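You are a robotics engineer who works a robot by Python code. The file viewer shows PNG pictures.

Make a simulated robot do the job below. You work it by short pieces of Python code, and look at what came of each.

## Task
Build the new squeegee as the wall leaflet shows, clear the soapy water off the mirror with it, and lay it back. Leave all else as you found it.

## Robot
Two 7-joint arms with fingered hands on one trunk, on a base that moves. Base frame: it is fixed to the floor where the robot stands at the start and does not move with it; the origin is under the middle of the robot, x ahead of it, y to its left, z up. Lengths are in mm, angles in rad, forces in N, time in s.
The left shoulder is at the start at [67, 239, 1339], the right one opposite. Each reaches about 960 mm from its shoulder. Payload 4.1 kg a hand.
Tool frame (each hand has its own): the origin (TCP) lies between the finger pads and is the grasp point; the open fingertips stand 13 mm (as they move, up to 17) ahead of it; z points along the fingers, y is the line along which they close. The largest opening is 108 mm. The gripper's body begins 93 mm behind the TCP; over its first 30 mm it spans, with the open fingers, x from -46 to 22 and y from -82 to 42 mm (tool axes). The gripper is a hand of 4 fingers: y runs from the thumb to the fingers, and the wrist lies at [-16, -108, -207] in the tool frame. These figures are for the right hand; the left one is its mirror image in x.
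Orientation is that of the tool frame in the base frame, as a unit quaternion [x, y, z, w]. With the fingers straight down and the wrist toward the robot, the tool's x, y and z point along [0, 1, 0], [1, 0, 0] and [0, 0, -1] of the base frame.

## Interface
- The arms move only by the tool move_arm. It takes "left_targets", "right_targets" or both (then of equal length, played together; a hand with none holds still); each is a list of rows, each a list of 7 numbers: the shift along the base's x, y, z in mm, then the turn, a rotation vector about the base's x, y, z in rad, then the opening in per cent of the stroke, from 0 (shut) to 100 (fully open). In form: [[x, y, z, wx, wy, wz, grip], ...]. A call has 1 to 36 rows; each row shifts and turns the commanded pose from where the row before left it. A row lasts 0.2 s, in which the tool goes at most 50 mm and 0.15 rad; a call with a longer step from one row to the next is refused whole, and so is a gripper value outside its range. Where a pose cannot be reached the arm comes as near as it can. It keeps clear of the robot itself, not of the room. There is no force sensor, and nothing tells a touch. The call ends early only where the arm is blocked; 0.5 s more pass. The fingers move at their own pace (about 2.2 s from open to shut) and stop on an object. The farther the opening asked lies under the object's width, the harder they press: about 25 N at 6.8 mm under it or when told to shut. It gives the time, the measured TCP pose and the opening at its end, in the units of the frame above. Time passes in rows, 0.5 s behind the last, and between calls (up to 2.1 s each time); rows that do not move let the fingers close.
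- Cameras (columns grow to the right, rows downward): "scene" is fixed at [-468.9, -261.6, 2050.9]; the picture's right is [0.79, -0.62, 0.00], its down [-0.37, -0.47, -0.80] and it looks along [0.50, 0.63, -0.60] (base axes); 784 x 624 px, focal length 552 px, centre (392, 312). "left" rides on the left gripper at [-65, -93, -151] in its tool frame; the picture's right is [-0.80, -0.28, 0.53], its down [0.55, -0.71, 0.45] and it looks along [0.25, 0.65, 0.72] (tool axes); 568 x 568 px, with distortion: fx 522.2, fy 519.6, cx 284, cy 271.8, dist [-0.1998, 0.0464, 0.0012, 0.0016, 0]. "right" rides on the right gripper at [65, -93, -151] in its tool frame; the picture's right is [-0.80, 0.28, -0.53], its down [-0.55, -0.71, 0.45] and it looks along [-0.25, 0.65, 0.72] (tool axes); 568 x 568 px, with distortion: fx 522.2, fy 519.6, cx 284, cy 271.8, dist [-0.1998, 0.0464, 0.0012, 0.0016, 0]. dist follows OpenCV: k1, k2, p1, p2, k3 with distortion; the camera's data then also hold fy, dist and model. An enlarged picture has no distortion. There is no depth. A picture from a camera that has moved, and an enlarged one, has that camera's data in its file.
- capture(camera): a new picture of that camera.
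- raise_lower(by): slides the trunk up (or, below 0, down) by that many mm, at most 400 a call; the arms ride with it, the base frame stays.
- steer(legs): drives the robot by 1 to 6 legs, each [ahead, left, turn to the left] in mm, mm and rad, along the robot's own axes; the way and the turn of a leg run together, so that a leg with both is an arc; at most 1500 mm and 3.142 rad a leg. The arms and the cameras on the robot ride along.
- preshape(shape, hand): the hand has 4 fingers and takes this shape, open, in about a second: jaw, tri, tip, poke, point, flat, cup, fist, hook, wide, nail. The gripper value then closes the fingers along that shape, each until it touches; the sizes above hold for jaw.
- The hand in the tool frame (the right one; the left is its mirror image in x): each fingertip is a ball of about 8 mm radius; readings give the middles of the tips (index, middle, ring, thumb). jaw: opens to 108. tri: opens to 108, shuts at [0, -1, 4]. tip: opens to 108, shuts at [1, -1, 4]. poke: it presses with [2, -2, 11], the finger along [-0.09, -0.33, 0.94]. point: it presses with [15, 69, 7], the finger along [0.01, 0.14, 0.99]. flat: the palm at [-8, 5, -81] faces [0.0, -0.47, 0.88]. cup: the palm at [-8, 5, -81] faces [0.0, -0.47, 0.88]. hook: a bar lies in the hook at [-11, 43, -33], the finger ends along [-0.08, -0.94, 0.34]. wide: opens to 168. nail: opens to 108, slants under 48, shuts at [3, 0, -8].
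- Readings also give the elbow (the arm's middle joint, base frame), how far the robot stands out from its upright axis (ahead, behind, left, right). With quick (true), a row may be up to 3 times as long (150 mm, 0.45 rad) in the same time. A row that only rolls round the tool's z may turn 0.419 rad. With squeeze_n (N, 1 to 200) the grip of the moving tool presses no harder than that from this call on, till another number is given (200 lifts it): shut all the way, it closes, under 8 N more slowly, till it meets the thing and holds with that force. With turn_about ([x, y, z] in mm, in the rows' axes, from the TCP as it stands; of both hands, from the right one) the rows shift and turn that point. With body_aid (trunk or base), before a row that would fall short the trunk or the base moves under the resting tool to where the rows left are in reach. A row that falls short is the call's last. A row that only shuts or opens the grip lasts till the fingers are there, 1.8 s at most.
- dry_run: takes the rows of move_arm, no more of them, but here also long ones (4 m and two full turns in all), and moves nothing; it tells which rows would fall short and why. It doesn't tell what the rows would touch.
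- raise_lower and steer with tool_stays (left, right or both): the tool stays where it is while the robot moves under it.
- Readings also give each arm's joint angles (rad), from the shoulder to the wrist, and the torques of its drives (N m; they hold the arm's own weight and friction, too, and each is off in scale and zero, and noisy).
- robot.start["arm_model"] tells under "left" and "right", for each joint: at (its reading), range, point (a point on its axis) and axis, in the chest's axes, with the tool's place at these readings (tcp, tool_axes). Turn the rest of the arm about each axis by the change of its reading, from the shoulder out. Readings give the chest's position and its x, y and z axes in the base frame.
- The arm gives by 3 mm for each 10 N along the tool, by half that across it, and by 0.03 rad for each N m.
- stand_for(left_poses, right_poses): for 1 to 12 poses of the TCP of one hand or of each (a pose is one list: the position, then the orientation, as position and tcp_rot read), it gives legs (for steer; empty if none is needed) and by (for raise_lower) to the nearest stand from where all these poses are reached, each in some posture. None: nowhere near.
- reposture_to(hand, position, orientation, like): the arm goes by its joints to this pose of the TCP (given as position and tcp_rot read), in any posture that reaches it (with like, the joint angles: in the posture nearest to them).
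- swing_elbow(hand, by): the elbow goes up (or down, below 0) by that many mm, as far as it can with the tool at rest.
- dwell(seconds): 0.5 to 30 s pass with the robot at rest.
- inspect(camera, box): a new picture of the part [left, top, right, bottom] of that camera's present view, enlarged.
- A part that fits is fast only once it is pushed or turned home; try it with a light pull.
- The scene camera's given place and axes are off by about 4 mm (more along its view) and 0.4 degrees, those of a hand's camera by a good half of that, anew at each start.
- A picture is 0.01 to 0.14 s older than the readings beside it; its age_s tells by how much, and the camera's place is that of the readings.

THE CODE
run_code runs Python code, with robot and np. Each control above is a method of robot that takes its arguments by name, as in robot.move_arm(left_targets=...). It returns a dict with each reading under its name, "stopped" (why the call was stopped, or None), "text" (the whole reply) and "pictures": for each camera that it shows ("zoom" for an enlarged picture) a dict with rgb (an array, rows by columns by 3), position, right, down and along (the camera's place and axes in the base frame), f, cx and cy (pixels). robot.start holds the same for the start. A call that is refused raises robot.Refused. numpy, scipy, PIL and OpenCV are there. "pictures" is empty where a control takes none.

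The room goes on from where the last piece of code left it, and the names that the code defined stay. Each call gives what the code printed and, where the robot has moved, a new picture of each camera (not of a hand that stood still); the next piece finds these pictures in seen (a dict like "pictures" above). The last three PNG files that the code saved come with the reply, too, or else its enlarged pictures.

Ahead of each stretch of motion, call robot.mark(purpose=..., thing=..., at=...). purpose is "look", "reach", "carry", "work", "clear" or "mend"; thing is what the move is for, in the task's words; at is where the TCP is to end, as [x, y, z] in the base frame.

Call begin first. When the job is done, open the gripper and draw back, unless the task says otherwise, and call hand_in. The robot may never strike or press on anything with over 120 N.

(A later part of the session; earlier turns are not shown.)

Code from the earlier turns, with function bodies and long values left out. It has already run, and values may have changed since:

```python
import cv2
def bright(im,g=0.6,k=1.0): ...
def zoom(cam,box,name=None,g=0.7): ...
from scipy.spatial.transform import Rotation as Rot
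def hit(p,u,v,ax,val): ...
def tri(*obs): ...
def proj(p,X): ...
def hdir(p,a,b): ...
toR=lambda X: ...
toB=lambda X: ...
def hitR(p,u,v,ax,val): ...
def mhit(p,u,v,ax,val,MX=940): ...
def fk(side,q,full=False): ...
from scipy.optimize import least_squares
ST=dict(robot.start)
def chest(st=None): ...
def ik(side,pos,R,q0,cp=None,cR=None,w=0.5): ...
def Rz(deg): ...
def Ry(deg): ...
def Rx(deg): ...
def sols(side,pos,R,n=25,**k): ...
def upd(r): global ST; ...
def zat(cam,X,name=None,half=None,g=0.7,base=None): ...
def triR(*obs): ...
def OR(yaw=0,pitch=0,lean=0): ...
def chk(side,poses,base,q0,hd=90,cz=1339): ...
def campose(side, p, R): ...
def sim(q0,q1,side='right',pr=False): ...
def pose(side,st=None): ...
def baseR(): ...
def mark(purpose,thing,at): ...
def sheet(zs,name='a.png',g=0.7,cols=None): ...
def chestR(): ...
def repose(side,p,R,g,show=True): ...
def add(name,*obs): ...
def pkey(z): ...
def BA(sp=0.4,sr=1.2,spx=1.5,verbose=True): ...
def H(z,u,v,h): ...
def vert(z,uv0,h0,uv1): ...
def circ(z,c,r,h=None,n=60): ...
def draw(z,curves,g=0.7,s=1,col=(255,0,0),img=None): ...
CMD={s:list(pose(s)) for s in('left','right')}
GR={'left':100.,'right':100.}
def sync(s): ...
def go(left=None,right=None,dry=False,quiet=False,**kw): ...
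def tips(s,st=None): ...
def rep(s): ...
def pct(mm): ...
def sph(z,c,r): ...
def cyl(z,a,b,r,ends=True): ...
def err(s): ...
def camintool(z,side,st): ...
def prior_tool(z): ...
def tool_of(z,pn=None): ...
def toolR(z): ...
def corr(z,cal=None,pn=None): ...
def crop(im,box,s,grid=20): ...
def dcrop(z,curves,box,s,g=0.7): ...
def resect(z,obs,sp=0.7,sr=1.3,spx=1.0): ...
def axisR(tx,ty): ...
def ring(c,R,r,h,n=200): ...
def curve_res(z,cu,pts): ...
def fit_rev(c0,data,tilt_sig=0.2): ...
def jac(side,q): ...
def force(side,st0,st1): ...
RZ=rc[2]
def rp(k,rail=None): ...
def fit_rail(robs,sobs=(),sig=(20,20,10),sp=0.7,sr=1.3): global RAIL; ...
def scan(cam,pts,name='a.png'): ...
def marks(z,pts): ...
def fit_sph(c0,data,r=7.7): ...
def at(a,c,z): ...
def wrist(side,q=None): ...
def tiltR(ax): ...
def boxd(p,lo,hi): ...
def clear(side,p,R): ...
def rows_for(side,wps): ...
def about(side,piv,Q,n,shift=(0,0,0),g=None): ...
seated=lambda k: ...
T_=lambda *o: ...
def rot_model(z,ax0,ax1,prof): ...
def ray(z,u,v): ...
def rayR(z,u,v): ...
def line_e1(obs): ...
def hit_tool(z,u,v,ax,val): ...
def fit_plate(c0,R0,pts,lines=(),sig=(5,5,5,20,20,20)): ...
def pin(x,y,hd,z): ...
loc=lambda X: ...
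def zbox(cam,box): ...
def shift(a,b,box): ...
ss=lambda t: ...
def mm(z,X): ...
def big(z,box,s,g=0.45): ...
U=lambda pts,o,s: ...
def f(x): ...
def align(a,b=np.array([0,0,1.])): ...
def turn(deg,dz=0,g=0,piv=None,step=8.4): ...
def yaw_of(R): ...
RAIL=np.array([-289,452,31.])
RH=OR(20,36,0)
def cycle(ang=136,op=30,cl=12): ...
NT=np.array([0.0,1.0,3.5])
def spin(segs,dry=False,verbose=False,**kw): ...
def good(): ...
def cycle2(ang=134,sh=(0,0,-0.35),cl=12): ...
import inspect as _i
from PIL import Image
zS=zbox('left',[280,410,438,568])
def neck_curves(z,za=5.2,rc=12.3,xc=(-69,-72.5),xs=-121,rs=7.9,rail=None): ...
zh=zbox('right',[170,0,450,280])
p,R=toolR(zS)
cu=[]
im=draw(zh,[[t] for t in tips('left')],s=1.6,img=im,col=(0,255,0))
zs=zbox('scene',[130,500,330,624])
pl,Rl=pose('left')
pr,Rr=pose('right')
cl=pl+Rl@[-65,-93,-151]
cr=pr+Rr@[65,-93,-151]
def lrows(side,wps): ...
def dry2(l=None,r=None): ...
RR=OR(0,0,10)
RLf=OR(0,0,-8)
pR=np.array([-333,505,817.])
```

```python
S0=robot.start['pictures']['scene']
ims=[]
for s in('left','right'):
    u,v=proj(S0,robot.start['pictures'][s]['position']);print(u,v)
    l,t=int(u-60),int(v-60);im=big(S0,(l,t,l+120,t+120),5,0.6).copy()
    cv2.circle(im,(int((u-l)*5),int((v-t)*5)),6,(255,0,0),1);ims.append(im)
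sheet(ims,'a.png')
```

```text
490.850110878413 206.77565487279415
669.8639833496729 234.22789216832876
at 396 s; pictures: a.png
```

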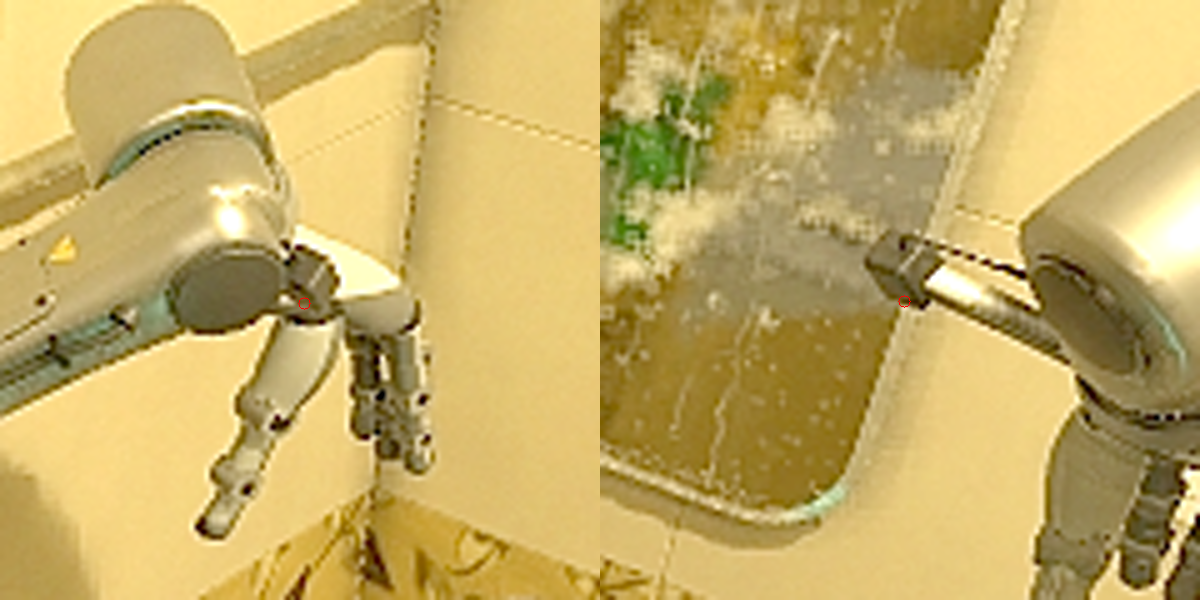

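```python
pl,Rl=CMD['left'];pr,Rr=CMD['right']
RG=OR(0,5,-11);RS=OR(49,6,11)
pS=rp([-50,0,5])
L=[(pl,Rl,pct(27),1),(pl+[0,0,25],Rl,pct(27),2),(pl+[-40,-5,65],OR(-62,2,-2),pct(36),2),((-480,410,905),OR(-30,4,-7),pct(36),4),((-650,424,875),RG,pct(36),5)]
Rw=[(pr,Rr,100,1),(pr,Rr,100,2),(pr+[0,0,22],Rr,100,2),((-230,345,875),OR(30,24,4),100,3),((-280,375,890),OR(40,14,8),100,3),(pS+[8,7,62],RS,100,3)]
go(left=L,right=Rw,dry=True)
cp,cR=chestR();print(cp)
chk('right',{'hover':(pS+[8,7,62],RS),'shank':(pS,RS),'target':(np.array([-333,505,817.]),OR(10,6,11))},cp[:2],ST['right_joint angles'],hd=89)
chk('left',{'hover':(np.array([-650,424,875.]),RG),'grip':(np.array([-658,428,818.]),RG),'start':(np.array([-510,505,818.]),RG),'end':(np.array([-451,505,818.]),RG),'front':(np.array([-371,505,818.]),OR(0,0,-6))},cp[:2],ST['left_joint angles'],hd=89)
```

```text
15 rows; every row is in reach
left fingertips at the last pose, as now bent (base frame): [[-700.0, 339.0, 873.0], [-718.0, 331.0, 871.0], [-745.0, 306.0, 939.0], [-704.0, 306.0, 871.0]]
right fingertips at the last pose, as now bent (base frame): [[-452.0, 379.0, 877.0], [-448.0, 398.0, 875.0], [-438.0, 413.0, 876.0], [-346.0, 330.0, 865.0]]
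[-297.19  -98.96 1338.  ]
hover      [ 0.35  0.27 -0.8   1.86  0.53 -1.11  0.18] err 0.0 marg 0.65 elb [ 18. 123. 995.] wr [-209.  369. 1062.] a6 [ 0.54  0.84 -0.07]
shank      [ 0.31  0.23 -0.84  1.72  0.5  -0.96  0.11] err 0.0 marg 0.64 elb [  6. 105. 985.] wr [-217.  362. 1000.] a6 [ 0.57  0.81 -0.11]
target     [ 0.28 -0.05 -0.63  1.45 -0.13 -0.96  0.65] err 0.0 marg 0.36 elb [-95.  93. 979.] wr [-256.  388. 1005.] a6 [0.76 0.6  0.25]
hover      [ 0.06  1.13 -0.73  1.99  0.23 -0.64  1.22] err 0.0 marg 0.52 elb [-870.   18. 1161.] wr [-705.  299. 1065.] a6 [ 0.44 -0.71 -0.55]
grip       [ 0.05  1.03 -0.75  1.82  0.18 -0.54  1.18] err 0.0 marg 0.69 elb [-849.   16. 1127.] wr [-713.  303. 1008.] a6 [ 0.48 -0.7  -0.54]
start      [ 0.3   0.73 -0.87  1.73  0.12 -0.81  1.19] err 0.0 marg 0.79 elb [-760.  108. 1061.] wr [-565.  380. 1008.] a6 [ 0.47 -0.7  -0.54]
end        [ 0.33  0.61 -0.9   1.72  0.05 -0.9   1.22] err 0.0 marg 0.8 elb [-723.  122. 1040.] wr [-506.  380. 1008.] a6 [ 0.45 -0.7  -0.55]
front      [ 0.45  0.44 -0.98  1.65  0.07 -1.14  1.21] err 0.0 marg 0.84 elb [-656.  166. 1030.] wr [-409.  397. 1022.] a6 [ 0.41 -0.75 -0.52]
at 396 s; pictures: scene
```

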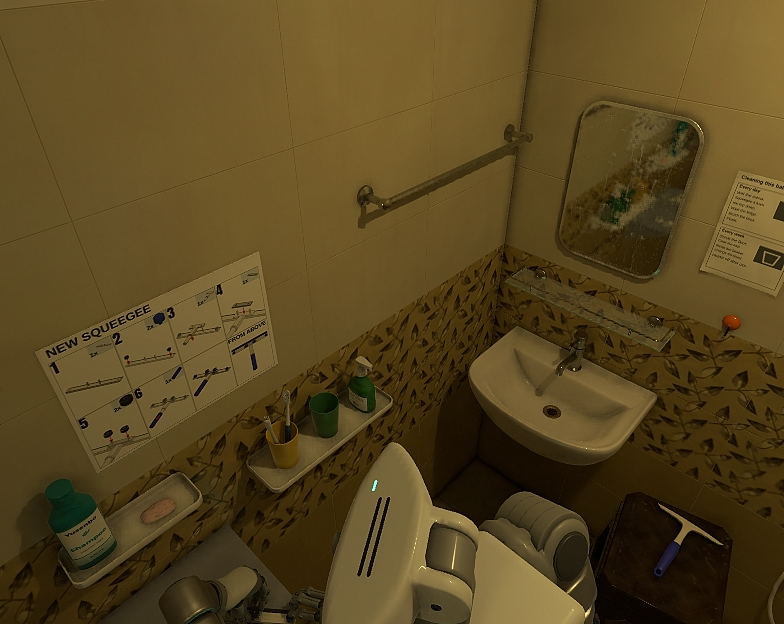

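```python
mark('reach','blue grip and neck',[-650,424,875])
r=go(left=L,right=Rw)
r=upd(robot.preshape(shape='tri',hand='right'));GR['right']=100
print(ST['right_fingertips'])
cl=robot.capture(camera='left')['pictures']['left'];cr=robot.capture(camera='right')['pictures']['right']
sheet([cl,cr],'a.png',g=0.6)
```

```text
left t 400.6 tcp [-652.1   423.94  874.9 ] err [-2.1  -0.06 -0.1 ] rot err mrad [ 0.25 -3.77  6.83] gap 34.0 
   q [ 0.15  1.24 -0.92  1.99  0.08 -0.58  1.48] tau [ 8.66 13.21  9.18  4.76 -1.47  0.49  0.07] elbow [-884.   41. 1196.]
right t 400.6 tcp [-344.83  411.08  874.7 ] err [-2.68 -0.63  0.05] rot err mrad [-2.96 -1.09  1.28] gap 104.1 
   q [ 0.61  0.52 -1.19  1.89  0.52 -0.84  0.61] tau [17.01  3.34  7.44  6.92 -1.3   1.04  0.04] elbow [  91.  205. 1070.]
["left joints allow a turn about the tool's z of: [5.76, -2.094]", "right joints allow a turn about the tool's z of: [1.571, -0.698]"]
[[8.8, 60.8, 4.2], [-10.0, 61.1, 4.1], [-27.2, -6.6, -54.6], [-6.2, -60.4, 1.8]]
at 402 s; pictures: scene, right, left, a.png
```

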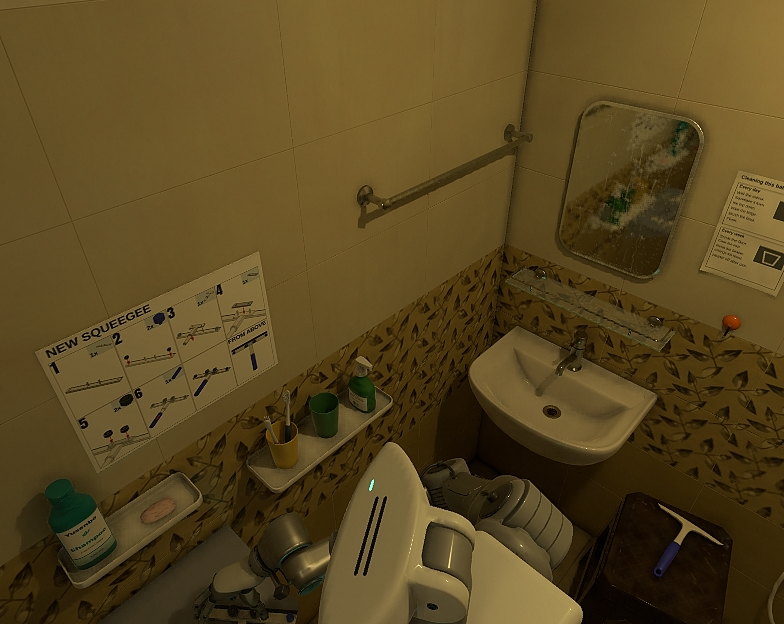

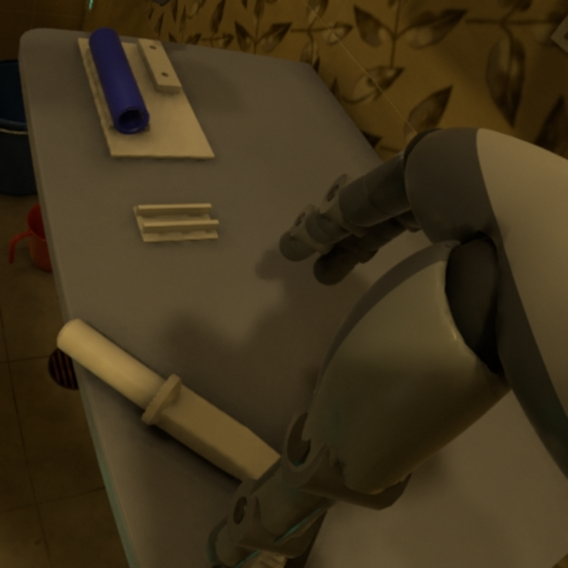

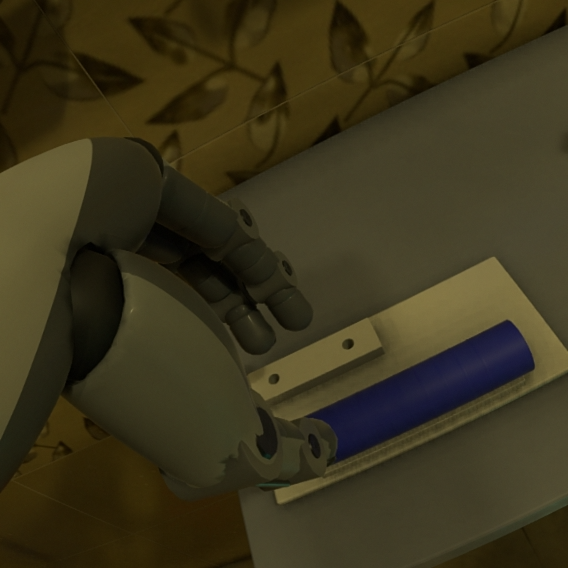

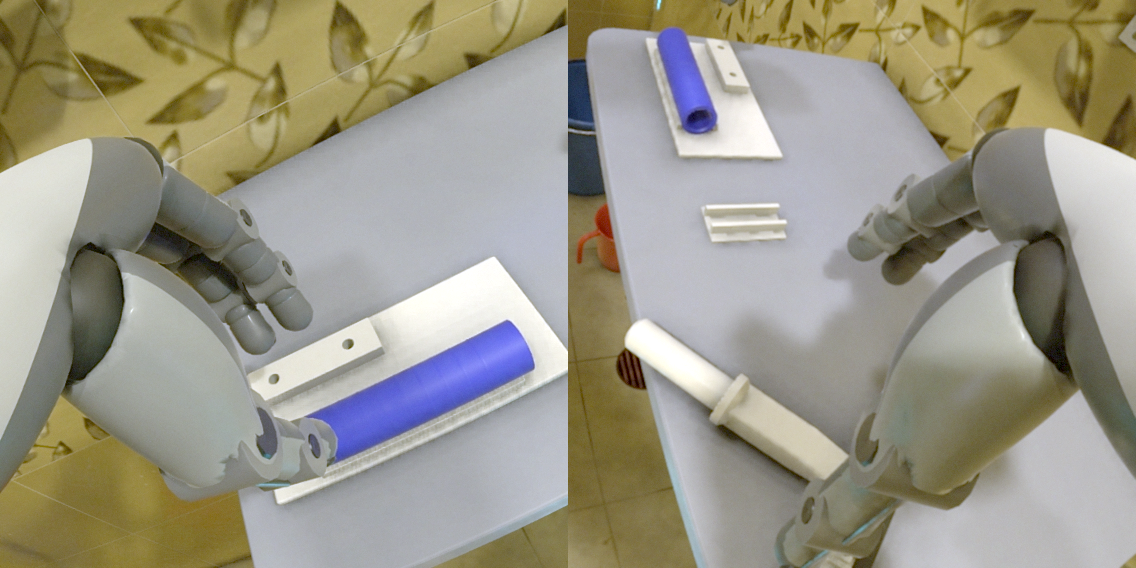

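```python
g1=zbox('left',[440,295,560,415]);g2=zbox('left',[240,310,420,490]);g3=zbox('right',[65,20,190,145]);n1=zbox('right',[45,300,205,460]);n2=zbox('right',[140,370,300,530])
GA=np.array([-563,428,814.]);GB=np.array([-675,428,814.])
sheet([draw(z,cyl(z,GA,GB,12.3)) for z in(g1,g2,g3)],'a.png');sheet([draw(z,neck_curves(z,xs=-122.5)) for z in(n1,n2)],'b.png')
```

```text
at 402 s; pictures: a.png, b.png
```

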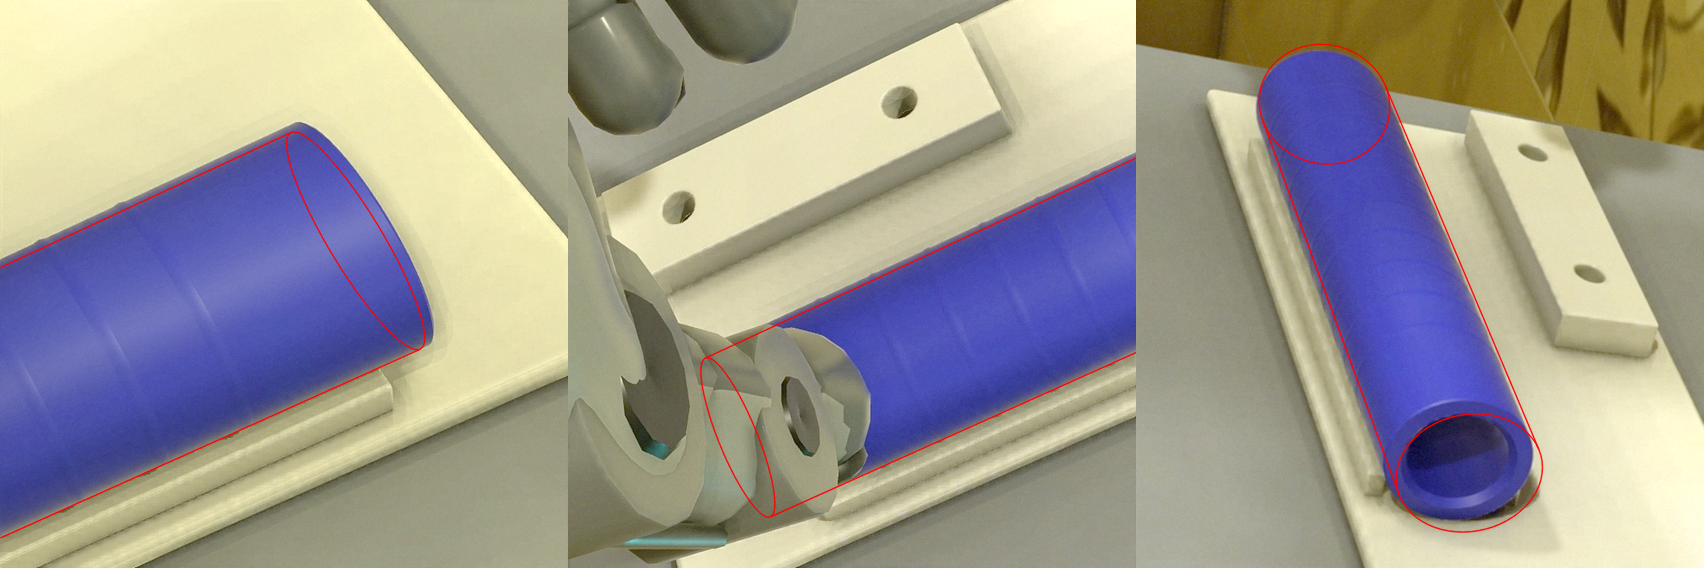

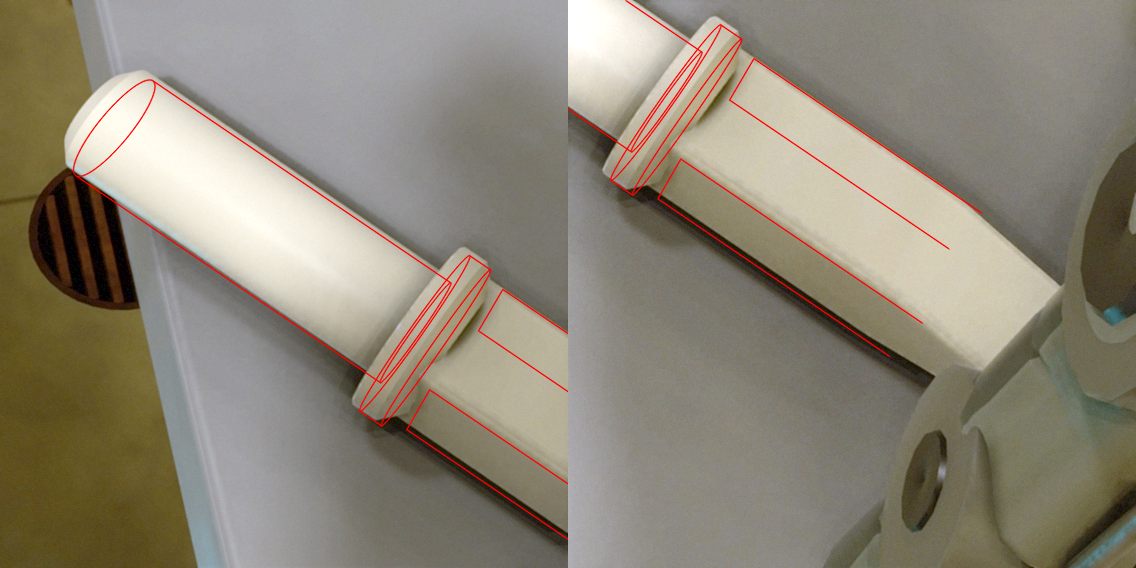

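```python
RG=OR(0,5,-14);RS=OR(39.3,2,14)
pG=np.array([-651.5,427.8,816.])-RG@NT
pS=rp([-47.5,0.3,5.8])-RS@np.array([0,0,3.5])+[1.5,0.4,0]
print(pG,pS)
mark('reach','blue grip and neck',pG)
r=go(left=[(pG+[0,0,22],RG,pct(33),4),(pG,RG,pct(33),4)],right=[(pS+[0,0,22],RS,pct(38),4),(pS,RS,pct(38),4)])
print(tips('left').round(1),tips('right').round(1))
g1=zbox('left',[220,290,400,470]);g2=zbox('left',[388,200,568,380]);n1=zbox('right',[170,280,350,460]);n2=zbox('right',[30,200,210,380])
sheet([draw(z,cyl(z,GA,GB,12.3)) for z in(g1,g2)],'a.png');sheet([draw(z,neck_curves(z,xs=-122.5)) for z in(n2,n1)],'b.png')
```

```text
[-652.35  426.51  819.3 ] [-346.17  407.37  816.85]
left t 403.8 tcp [-655.43  425.35  818.3 ] err [-3.08 -1.16 -1.  ] rot err mrad [-1.86 -3.9   9.33] gap 32.0 
   q [ 0.11  1.12 -0.89  1.81  0.04 -0.44  1.45] tau [ 8.01 13.81  9.03  4.84 -1.27  0.68  0.15] elbow [-865.   32. 1154.]
right t 403.8 tcp [-347.01  407.27  816.7 ] err [-0.85 -0.11 -0.15] rot err mrad [ 0.86 -4.71  4.24] gap 38.0 
   q [ 0.51  0.42 -1.16  1.75  0.4  -0.85  0.72] tau [16.15  1.23  6.21  7.24 -1.3   0.81  0.1 ] elbow [  60.  172. 1031.]
["left joints allow a turn about the tool's z of: [5.585, -2.269]", "right joints allow a turn about the tool's z of: [1.396, -0.698]"]
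[[-646.   449.6  819. ]
 [-663.7  449.2  814.4]
 [-696.4  414.1  869. ]
 [-655.7  400.6  812.8]] [[-371.9  421.9  816. ]
 [-358.1  433.8  811.6]
 [-309.1  425.5  868. ]
 [-329.1  387.2  813.1]]
at 404 s; pictures: scene, right, left, a.png, b.png
```

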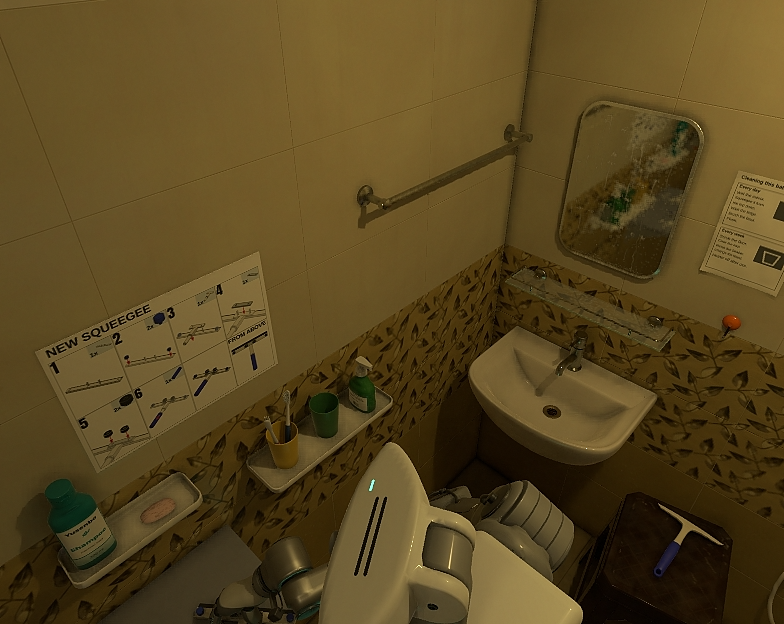

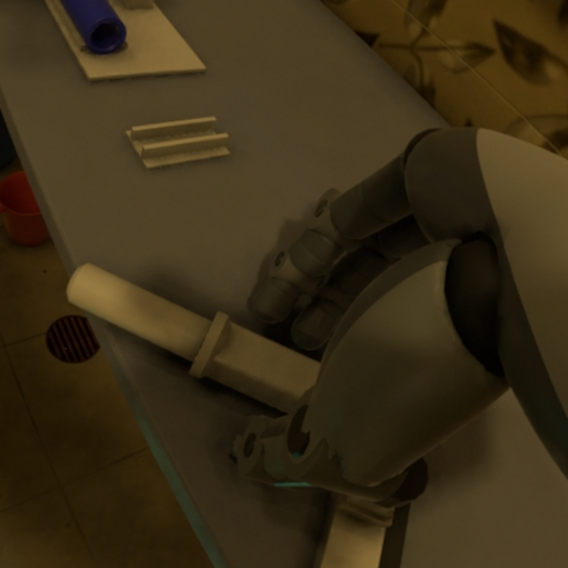

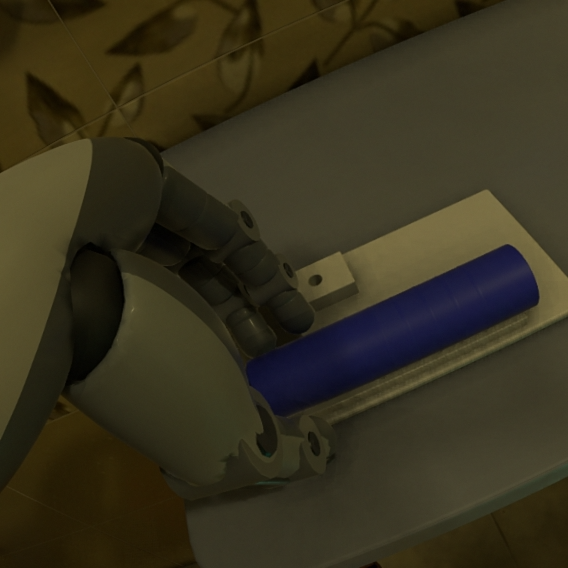

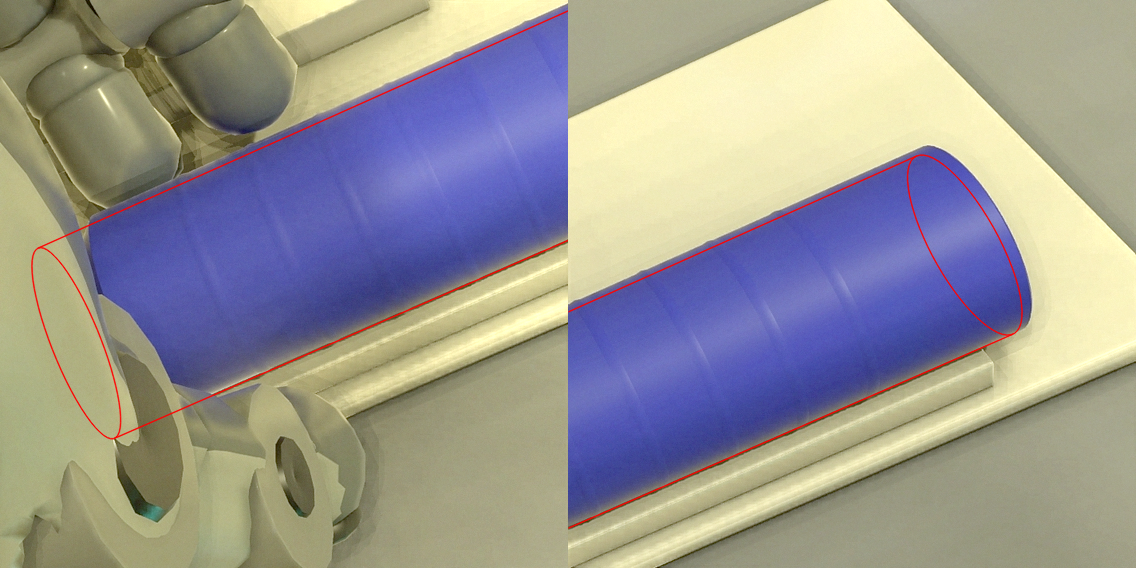

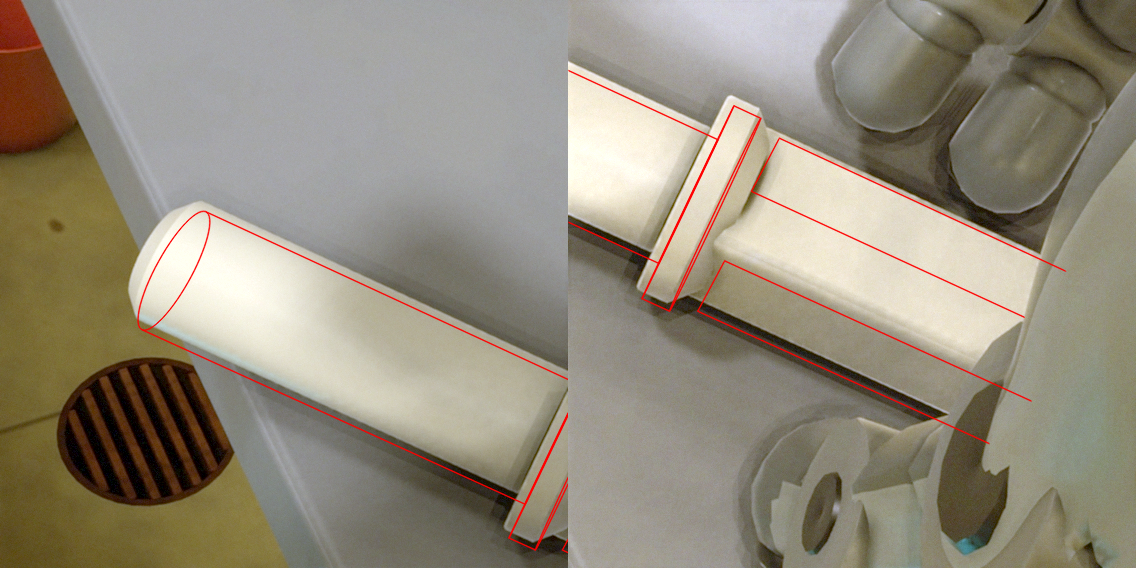

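```python
pG=pG+[7.5,2.5,0.3]
r=go(left=[(pG,RG,pct(33),2),(pG,RG,pct(17),1),(pG,RG,pct(17),1)],right=[(pS,RS,pct(30),2),(pS,RS,pct(9),1),(pS,RS,pct(9),1)],squeeze_n=25)
print(ST['left_fingertips'],ST['right_fingertips'])
print(tips('left').round(1),tips('right').round(1))
g1=zbox('left',[220,290,400,470]);g2=zbox('left',[388,200,568,380]);n1=zbox('right',[170,280,350,460]);n2=zbox('right',[30,200,210,380])
GB=np.array([-667.5,428,814.])
sheet([draw(z,cyl(z,GA,GB,12.3)) for z in(g1,g2)],'a.png');sheet([draw(z,neck_curves(z,xs=-122.5)) for z in(n2,n1)],'b.png')
```

```text
left t 406.2 tcp [-646.32  427.43  820.  ] err [-1.47 -1.58  0.4 ] rot err mrad [-1.86 -3.9   9.33] gap 20.8 
   q [ 0.12  1.11 -0.9   1.82  0.04 -0.46  1.45] tau [ 8.34 12.66  8.95  5.32 -1.44  0.55  0.23] elbow [-866.   34. 1151.]
right t 406.2 tcp [-347.01  407.27  816.4 ] err [-0.85 -0.11 -0.45] rot err mrad [ 0.86 -4.71  4.24] gap 14.6 
   q [ 0.51  0.42 -1.16  1.75  0.4  -0.85  0.72] tau [15.99  1.32  6.69  8.06 -1.49  0.93  0.08] elbow [  60.  172. 1031.]
["left joints allow a turn about the tool's z of: [5.585, -2.269]", "right joints allow a turn about the tool's z of: [1.396, -0.698]"]
[[-10.3, 16.4, 3.8], [10.2, 16.8, 3.0], [27.2, -6.6, -69.3], [0.3, -18.4, 2.5]] [[8.6, 13.0, 4.2], [-9.2, 12.8, 3.3], [-26.7, -5.8, -68.5], [-0.2, -14.8, 1.1]]
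[[-635.6  444.   820.3]
 [-655.6  444.5  816. ]
 [-689.6  415.3  879.7]
 [-645.8  409.3  815.9]] [[-362.5  411.4  814.8]
 [-349.   422.5  811.4]
 [-309.5  428.2  876.4]
 [-337.7  395.8  814.8]]
at 406 s; pictures: scene, right, left, a.png, b.png
```

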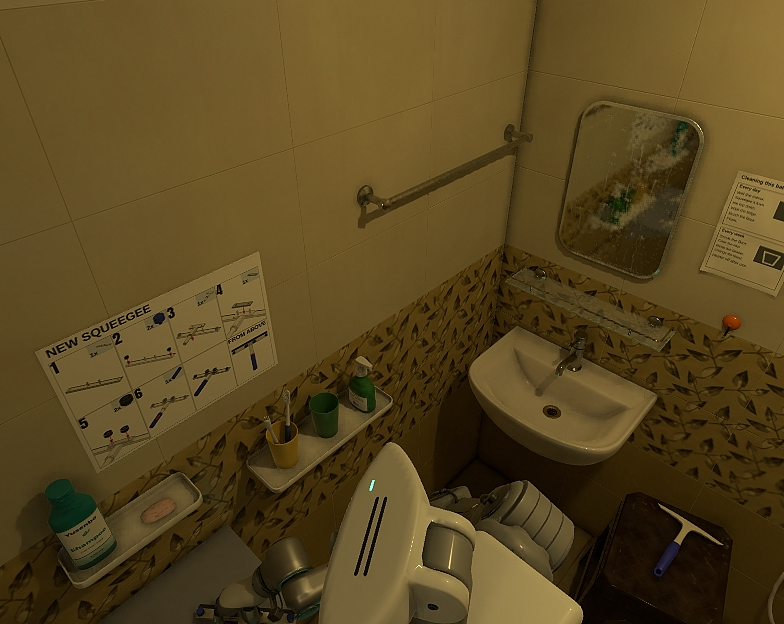

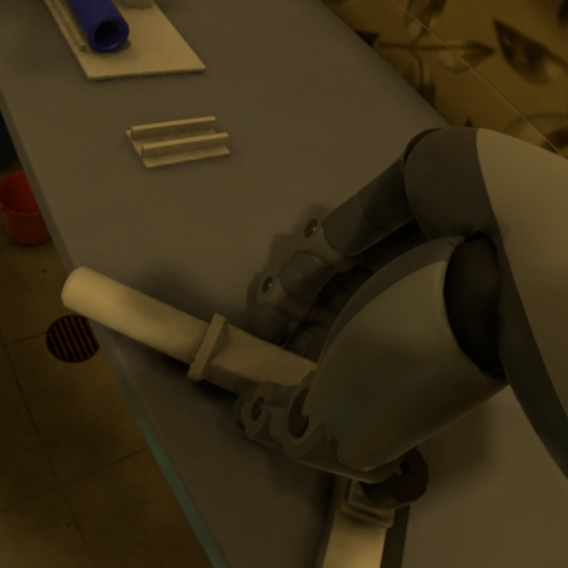

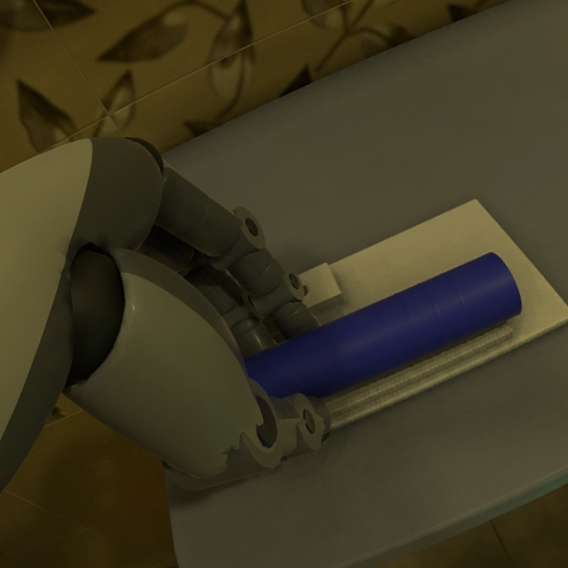

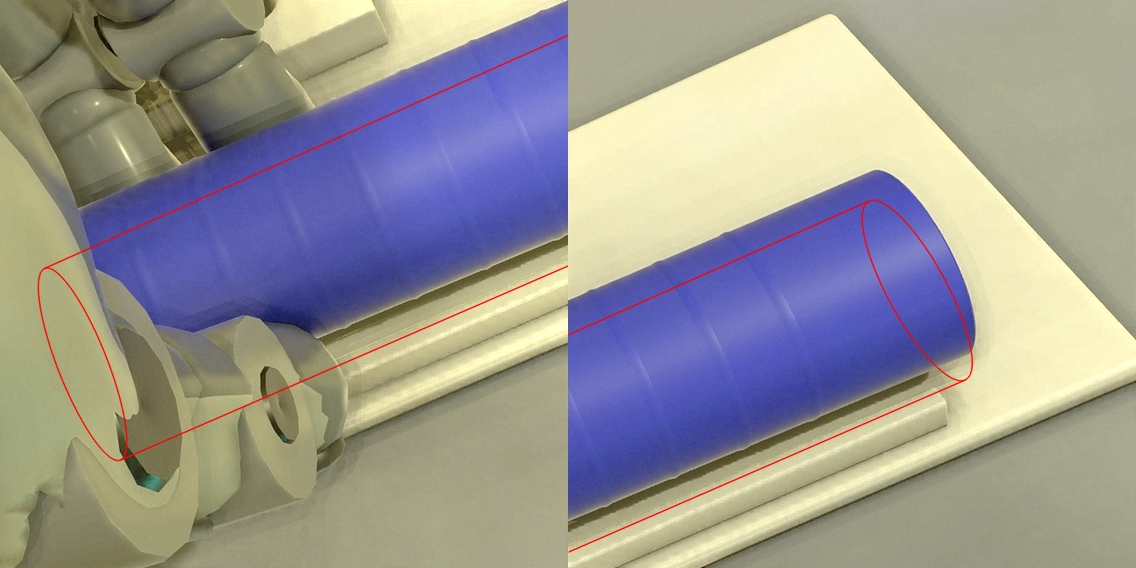

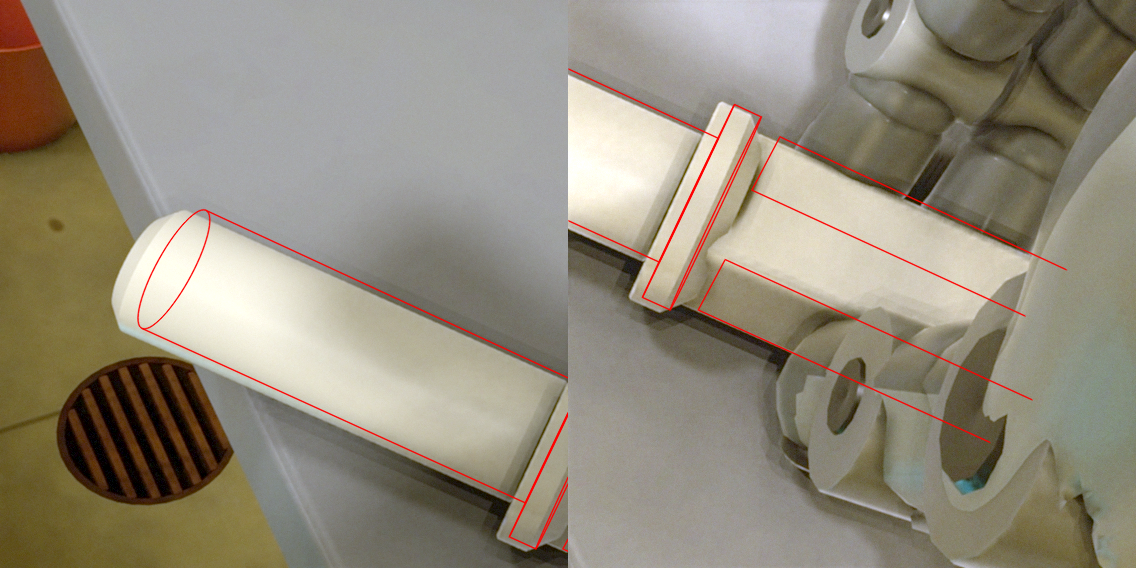

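```python
pr,Rr=CMD['right'];Q=Rz(-39.3);c0=rp([0,0,0]);c1=np.array([-283,505,RZ])
pr1=c1+Q@(pr-c0);Rr1=Q@Rr;print(pr1)
pl,Rl=CMD['left']
mark('carry','blue grip to the neck',[-520,505,826])
r=go(left=[(pl+[0,0,18],Rl,None,2),(pl+[45,45,22],Rl,None,3),((-520,505,832),Rl,None,4),((-513,505,825),Rl,None,2)],
     right=[(pr+[0,0,7],Rr,None,2),(pr1+[0,0,7],Rr1,None,7),(pr1,Rr1,None,2)])
RAIL=np.array([-283,505,0.])
print(ST['left_fingertips'],ST['right_fingertips'])
cl=robot.capture(camera='left')['pictures']['left'];cr=robot.capture(camera='right')['pictures']['right']
sheet([cl,cr],'a.png',g=0.6)
```

```text
[-328.24  504.54  816.85]
left t 409.1 tcp [-513.93  502.79  824.1 ] err [-0.93 -2.21 -0.9 ] rot err mrad [-1.86 -3.9   9.33] gap 21.3 
   q [ 0.38  0.86 -1.03  1.76  0.09 -0.73  1.44] tau [12.91  9.27  9.02  6.07 -1.98  0.75  0.17] elbow [-792.  126. 1099.]
right t 409.1 tcp [-329.73  503.97  817.3 ] err [-1.49 -0.57  0.45] rot err mrad [ 0.33 -3.63  8.69] gap 14.8 
   q [ 0.42  0.17 -0.92  1.5  -0.07 -1.06  1.19] tau [16.42 -2.49  4.06  8.8  -1.71  0.68  0.07] elbow [ -26.  144. 1001.]
["left joints allow a turn about the tool's z of: [5.934, -1.92]", "right joints allow a turn about the tool's z of: [0.698, -1.222]"]
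[[-9.1, 17.0, 3.9], [9.6, 17.9, 3.7], [27.3, -5.3, -70.7], [1.1, -17.9, 2.8]] [[10.8, 13.3, 3.1], [-10.1, 12.8, 3.7], [-27.2, -5.1, -71.3], [-0.5, -15.8, 1.7]]
at 409 s; pictures: scene, right, left, a.png
```

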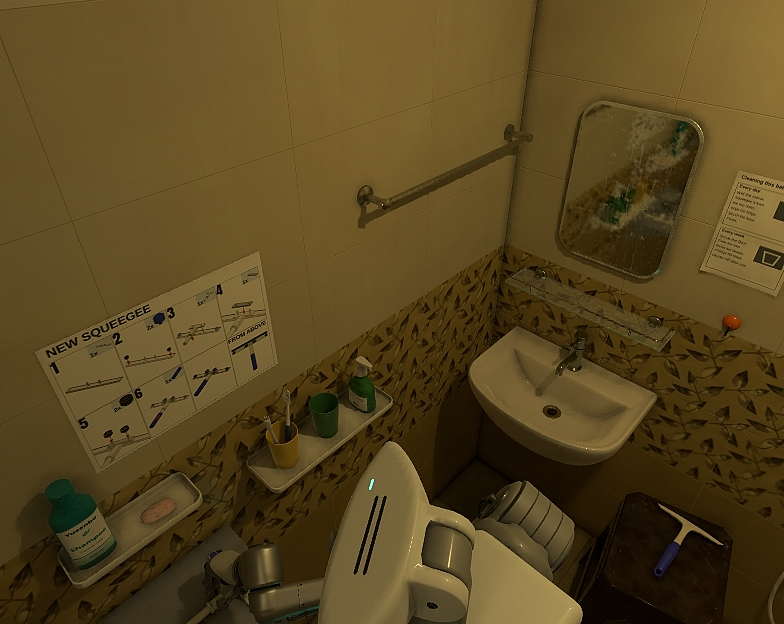

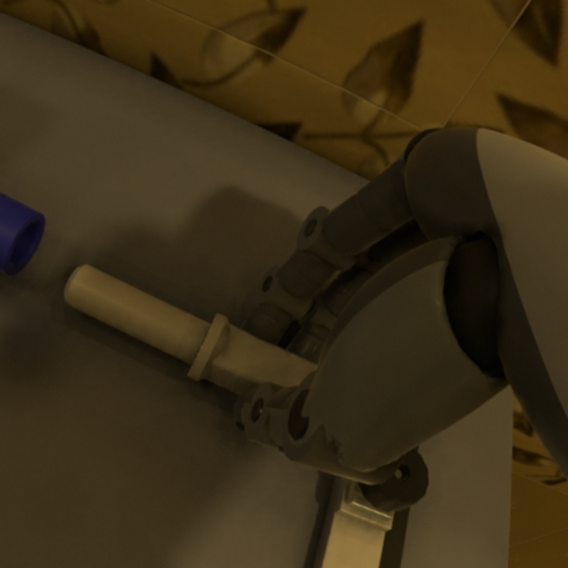

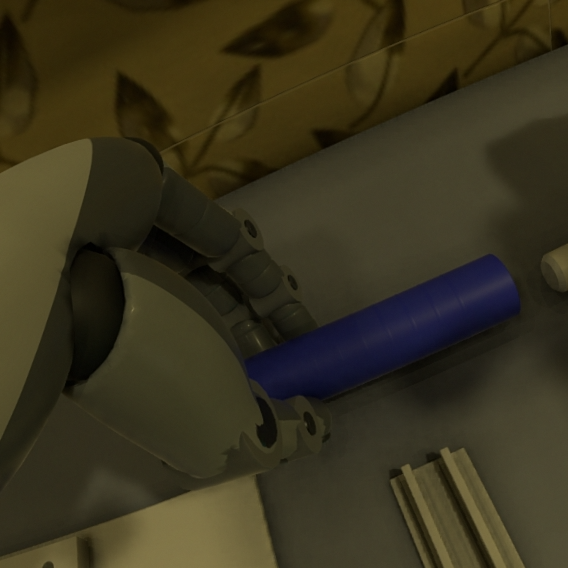

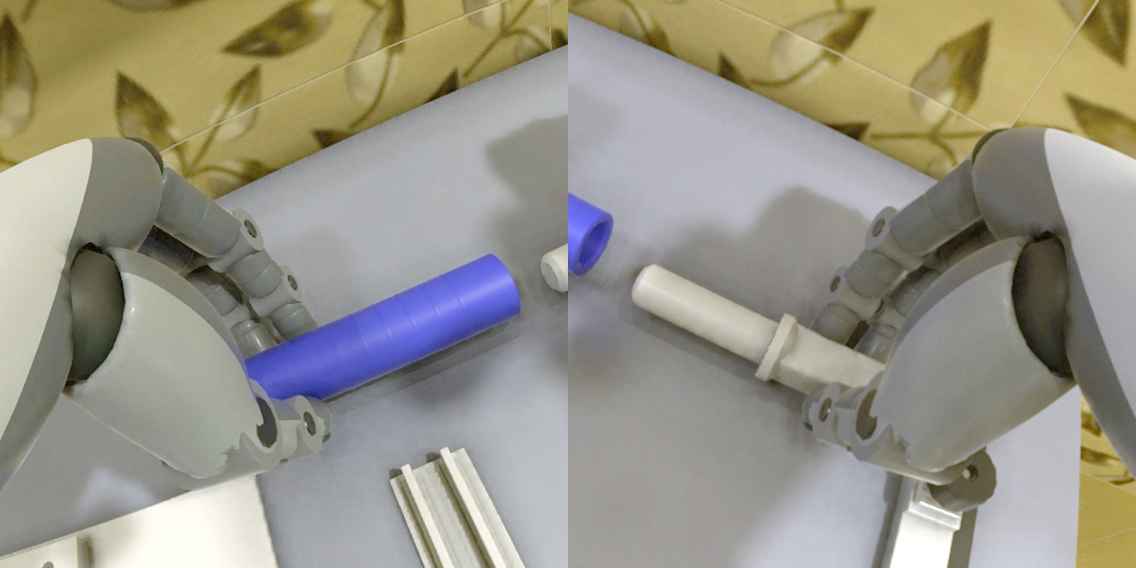

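```python
def views6():
    return zbox('left',[458,220,568,330]),zbox('left',[290,215,530,455]),zbox('right',[0,185,130,315]),zbox('right',[55,240,235,420])
a1,a2,b1,b2=views6()
sheet([a1,b1],'a.png');sheet([a2,b2],'b.png')
```

```text
at 409 s; pictures: a.png, b.png
```

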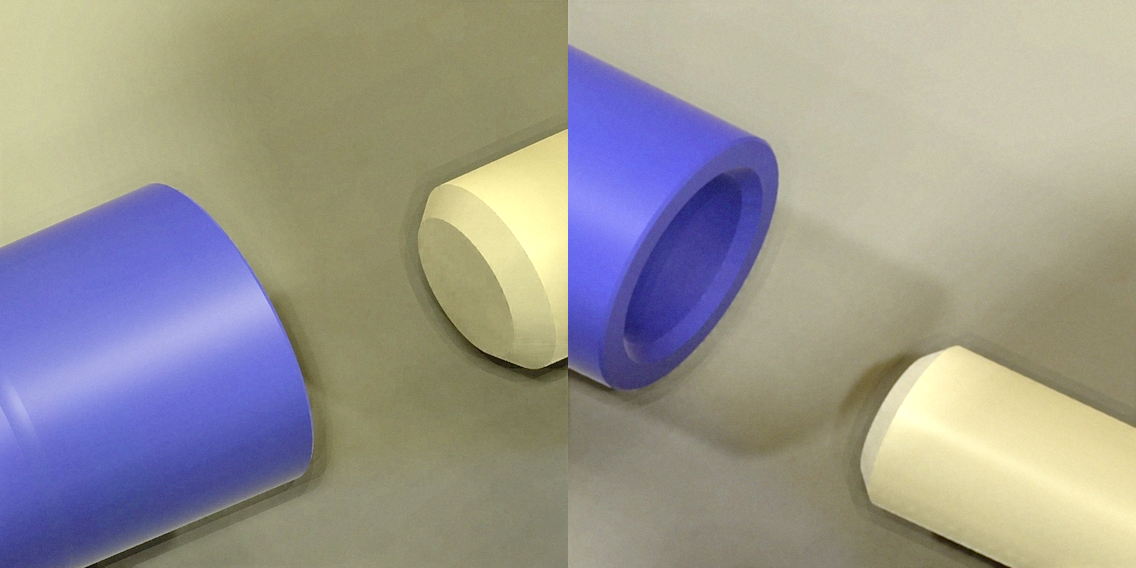

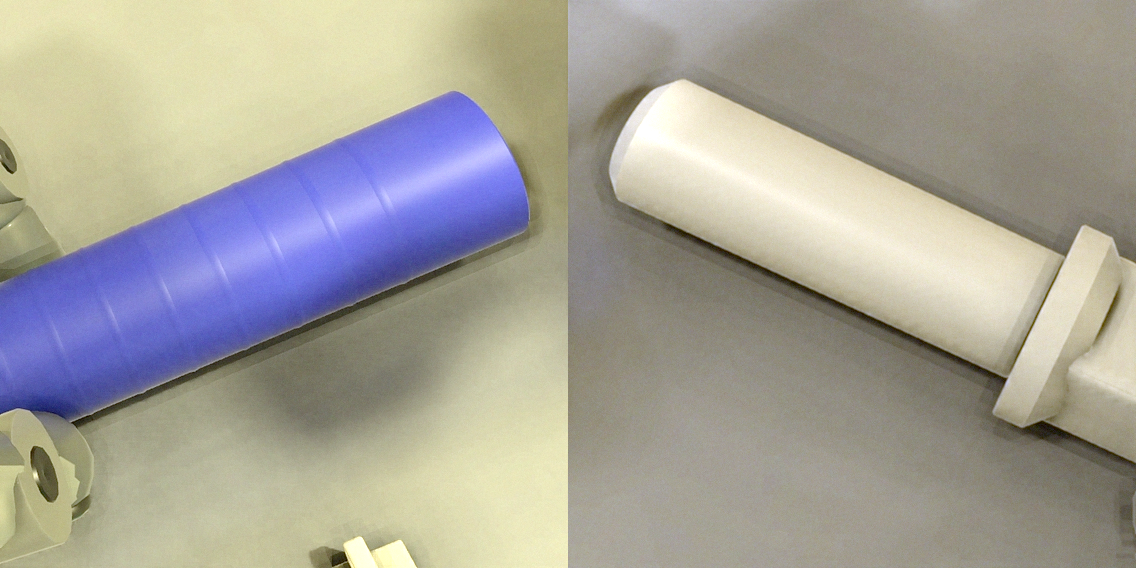

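```python
from scipy.ndimage import map_coordinates,gaussian_filter
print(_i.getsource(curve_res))
def chan(z,kind):
    im=bright(z['rgb'],0.7).astype(float)
    return gaussian_filter(im[...,2]-0.5*(im[...,0]+im[...,1]) if kind=='blue' else im.mean(2),1.0)
def outline(z,c,u,prof,n=60):
    """outline of a convex body of revolution; prof: list of (s,r) along u from c; returns hull polygon in px"""
    u=u/np.linalg.norm(u);a=np.cross(u,[0,0,1.]);a/=np.linalg.norm(a);b=np.cross(u,a);t=np.linspace(0,2*np.pi,240)[:,None]
    P=np.vstack([c+s*u+r*(np.cos(t)*a+np.sin(t)*b) for s,r in prof]);uv=proj(corr(z),toB(P))
    from scipy.spatial import ConvexHull
    return uv[ConvexHull(uv).vertices]
def poly_sd(poly,pts):
    e=np.roll(poly,-1,0)-poly;n=np.c_[e[:,1],-e[:,0]];n/=np.linalg.norm(n,axis=1)[:,None]+1e-12
    return np.max((pts[:,None,:]-poly[None])[...,0]*n[:,0]+(pts[:,None,:]-poly[None])[...,1]*n[:,1],1)
def find_edges(z,poly,kind,half,keep,step=7):
    I=chan(z,kind);P=np.vstack([poly,poly[:1]]);d=np.r_[0,np.cumsum(np.linalg.norm(np.diff(P,axis=0),axis=1))]
    s=np.arange(0,d[-1],step);X=np.c_[np.interp(s,d,P[:,0]),np.interp(s,d,P[:,1])];X2=np.c_[np.interp(s+1,d,P[:,0]),np.interp(s+1,d,P[:,1])]
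    T=X2-X;T/=np.linalg.norm(T,axis=1)[:,None]+1e-9;N=np.c_[T[:,1],-T[:,0]];out=[];k=np.arange(-half,half+.01,.25)
    for x,n in zip(X,N):
        if not(4<x[0]<I.shape[1]-4 and 4<x[1]<I.shape[0]-4 and keep(*x)): continue
        q=x+k[:,None]*n;v=map_coordinates(I,[q[:,1],q[:,0]],order=1,mode='nearest');g=-np.gradient(v);i=g.argmax()
        if 2<i<len(k)-3 and g[i]>0.8:
            lo,hi=max(0,i-6),min(len(k),i+7);w=np.clip(g[lo:hi]-g[i]*.5,0,None);out.append(x+n*(k[lo:hi]@w/w.sum()))
    return np.array(out).reshape(-1,2)
def udir(yaw,pit): return np.array([np.cos(yaw)*np.cos(pit),np.sin(yaw)*np.cos(pit),np.sin(pit)])
def fit_body(x0,proffn,views,kind,sig,halves=(40,12,4),name=None):
    x=np.array(x0,float)
    for half in halves:
        E=[find_edges(z,outline(z,x[:3],udir(*x[3:5]),proffn(x)),kind,half,keep) for z,keep in views]
        f=lambda y:np.concatenate([poly_sd(outline(z,y[:3],udir(*y[3:5]),proffn(y)),e) for (z,_),e in zip(views,E) if len(e)]+[(y-x0)/sig])
        s=least_squares(f,x,x_scale=np.minimum(sig,[1,1,1,.02,.02]+[.3]*(len(x)-5)),loss='soft_l1',f_scale=0.7);x=s.x
    print('c',x[:3].round(2),'yaw,pitch deg',np.degrees(x[3:5]).round(2),x[5:].round(2),'rms',np.sqrt((s.fun**2).mean()).round(2),[len(e) for e in E])
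    ims=[]
    for (z,_),e in zip(views,E):
        im=bright(z['rgb'],0.7).copy();cv2.polylines(im,[np.round(outline(z,x[:3],udir(*x[3:5]),proffn(x))*16).astype(np.int32)],True,(255,0,0),1,cv2.LINE_AA,4)
        for q in e: cv2.circle(im,tuple(np.round(q).astype(int).tolist()),1,(0,255,0),-1)
        ims.append(im)
    if name: sheet(ims,name)
    return x
yes=lambda u,v:True
m0=T_((a1,232,332),(b1,122,263));s0=T_((a1,466,288),(b1,336,412));print(m0,s0)
gp=lambda x:[(0,x[5]),(-105,x[5])]
XG=fit_body(np.r_[m0,0,0,12.3],gp,[(a1,yes),(a2,lambda u,v:u>100),(b1,yes)],'blue',np.array([20,20,20,.3,.3,.3]),name='a.png')
sp_=lambda x:[(0,x[5]-2),(x[6],x[5]),(52,x[5])]
XS=fit_body(np.r_[s0,0,0,7.8,2],sp_,[(a1,yes),(b1,yes),(b2,lambda u,v:u+0.45*v<560)],'grey',np.array([20,20,20,.3,.1,.3,.5]),halves=(25,8,4),name='b.png')
```

```text
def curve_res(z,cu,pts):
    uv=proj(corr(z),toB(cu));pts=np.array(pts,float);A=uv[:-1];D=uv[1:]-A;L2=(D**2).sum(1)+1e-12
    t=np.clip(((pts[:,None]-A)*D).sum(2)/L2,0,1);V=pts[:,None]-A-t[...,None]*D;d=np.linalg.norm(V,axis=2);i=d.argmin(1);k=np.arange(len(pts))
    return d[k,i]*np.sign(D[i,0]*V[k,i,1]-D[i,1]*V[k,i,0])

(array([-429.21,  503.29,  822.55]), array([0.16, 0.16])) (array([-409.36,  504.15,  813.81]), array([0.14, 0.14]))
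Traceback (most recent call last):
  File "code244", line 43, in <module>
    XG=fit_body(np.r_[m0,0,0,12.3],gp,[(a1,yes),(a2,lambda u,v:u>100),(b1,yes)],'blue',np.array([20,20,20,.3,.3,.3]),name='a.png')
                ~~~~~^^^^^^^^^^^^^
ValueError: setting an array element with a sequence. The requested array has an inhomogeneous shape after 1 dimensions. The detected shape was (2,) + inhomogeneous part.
at 409 s; pictures: none, as the robot has not moved
```

```python
m0=m0[0];s0=s0[0]
XG=fit_body(np.r_[m0,0,0,12.3],gp,[(a1,yes),(a2,lambda u,v:u>100),(b1,yes)],'blue',np.array([20,20,20,.3,.3,.3]),halves=(20,8,4),name='a.png')
sp_=lambda x:[(0,x[5]-2),(x[6],x[5]),(52,x[5])]
XS=fit_body(np.r_[s0,0,0,7.8,2],sp_,[(a1,yes),(b1,yes),(b2,lambda u,v:u+0.45*v<560)],'grey',np.array([20,20,20,.3,.1,.3,.5]),halves=(15,8,4),name='b.png')
```

```text
c [-429.42  505.05  821.14] yaw,pitch deg [ 0.56 -2.65] [12.42] rms 0.74 [107, 145, 32]
c [-409.57  503.32  813.92] yaw,pitch deg [ 0.27 -0.27] [8.03 2.02] rms 0.45 [13, 77, 131]
at 409 s; pictures: a.png, b.png
```

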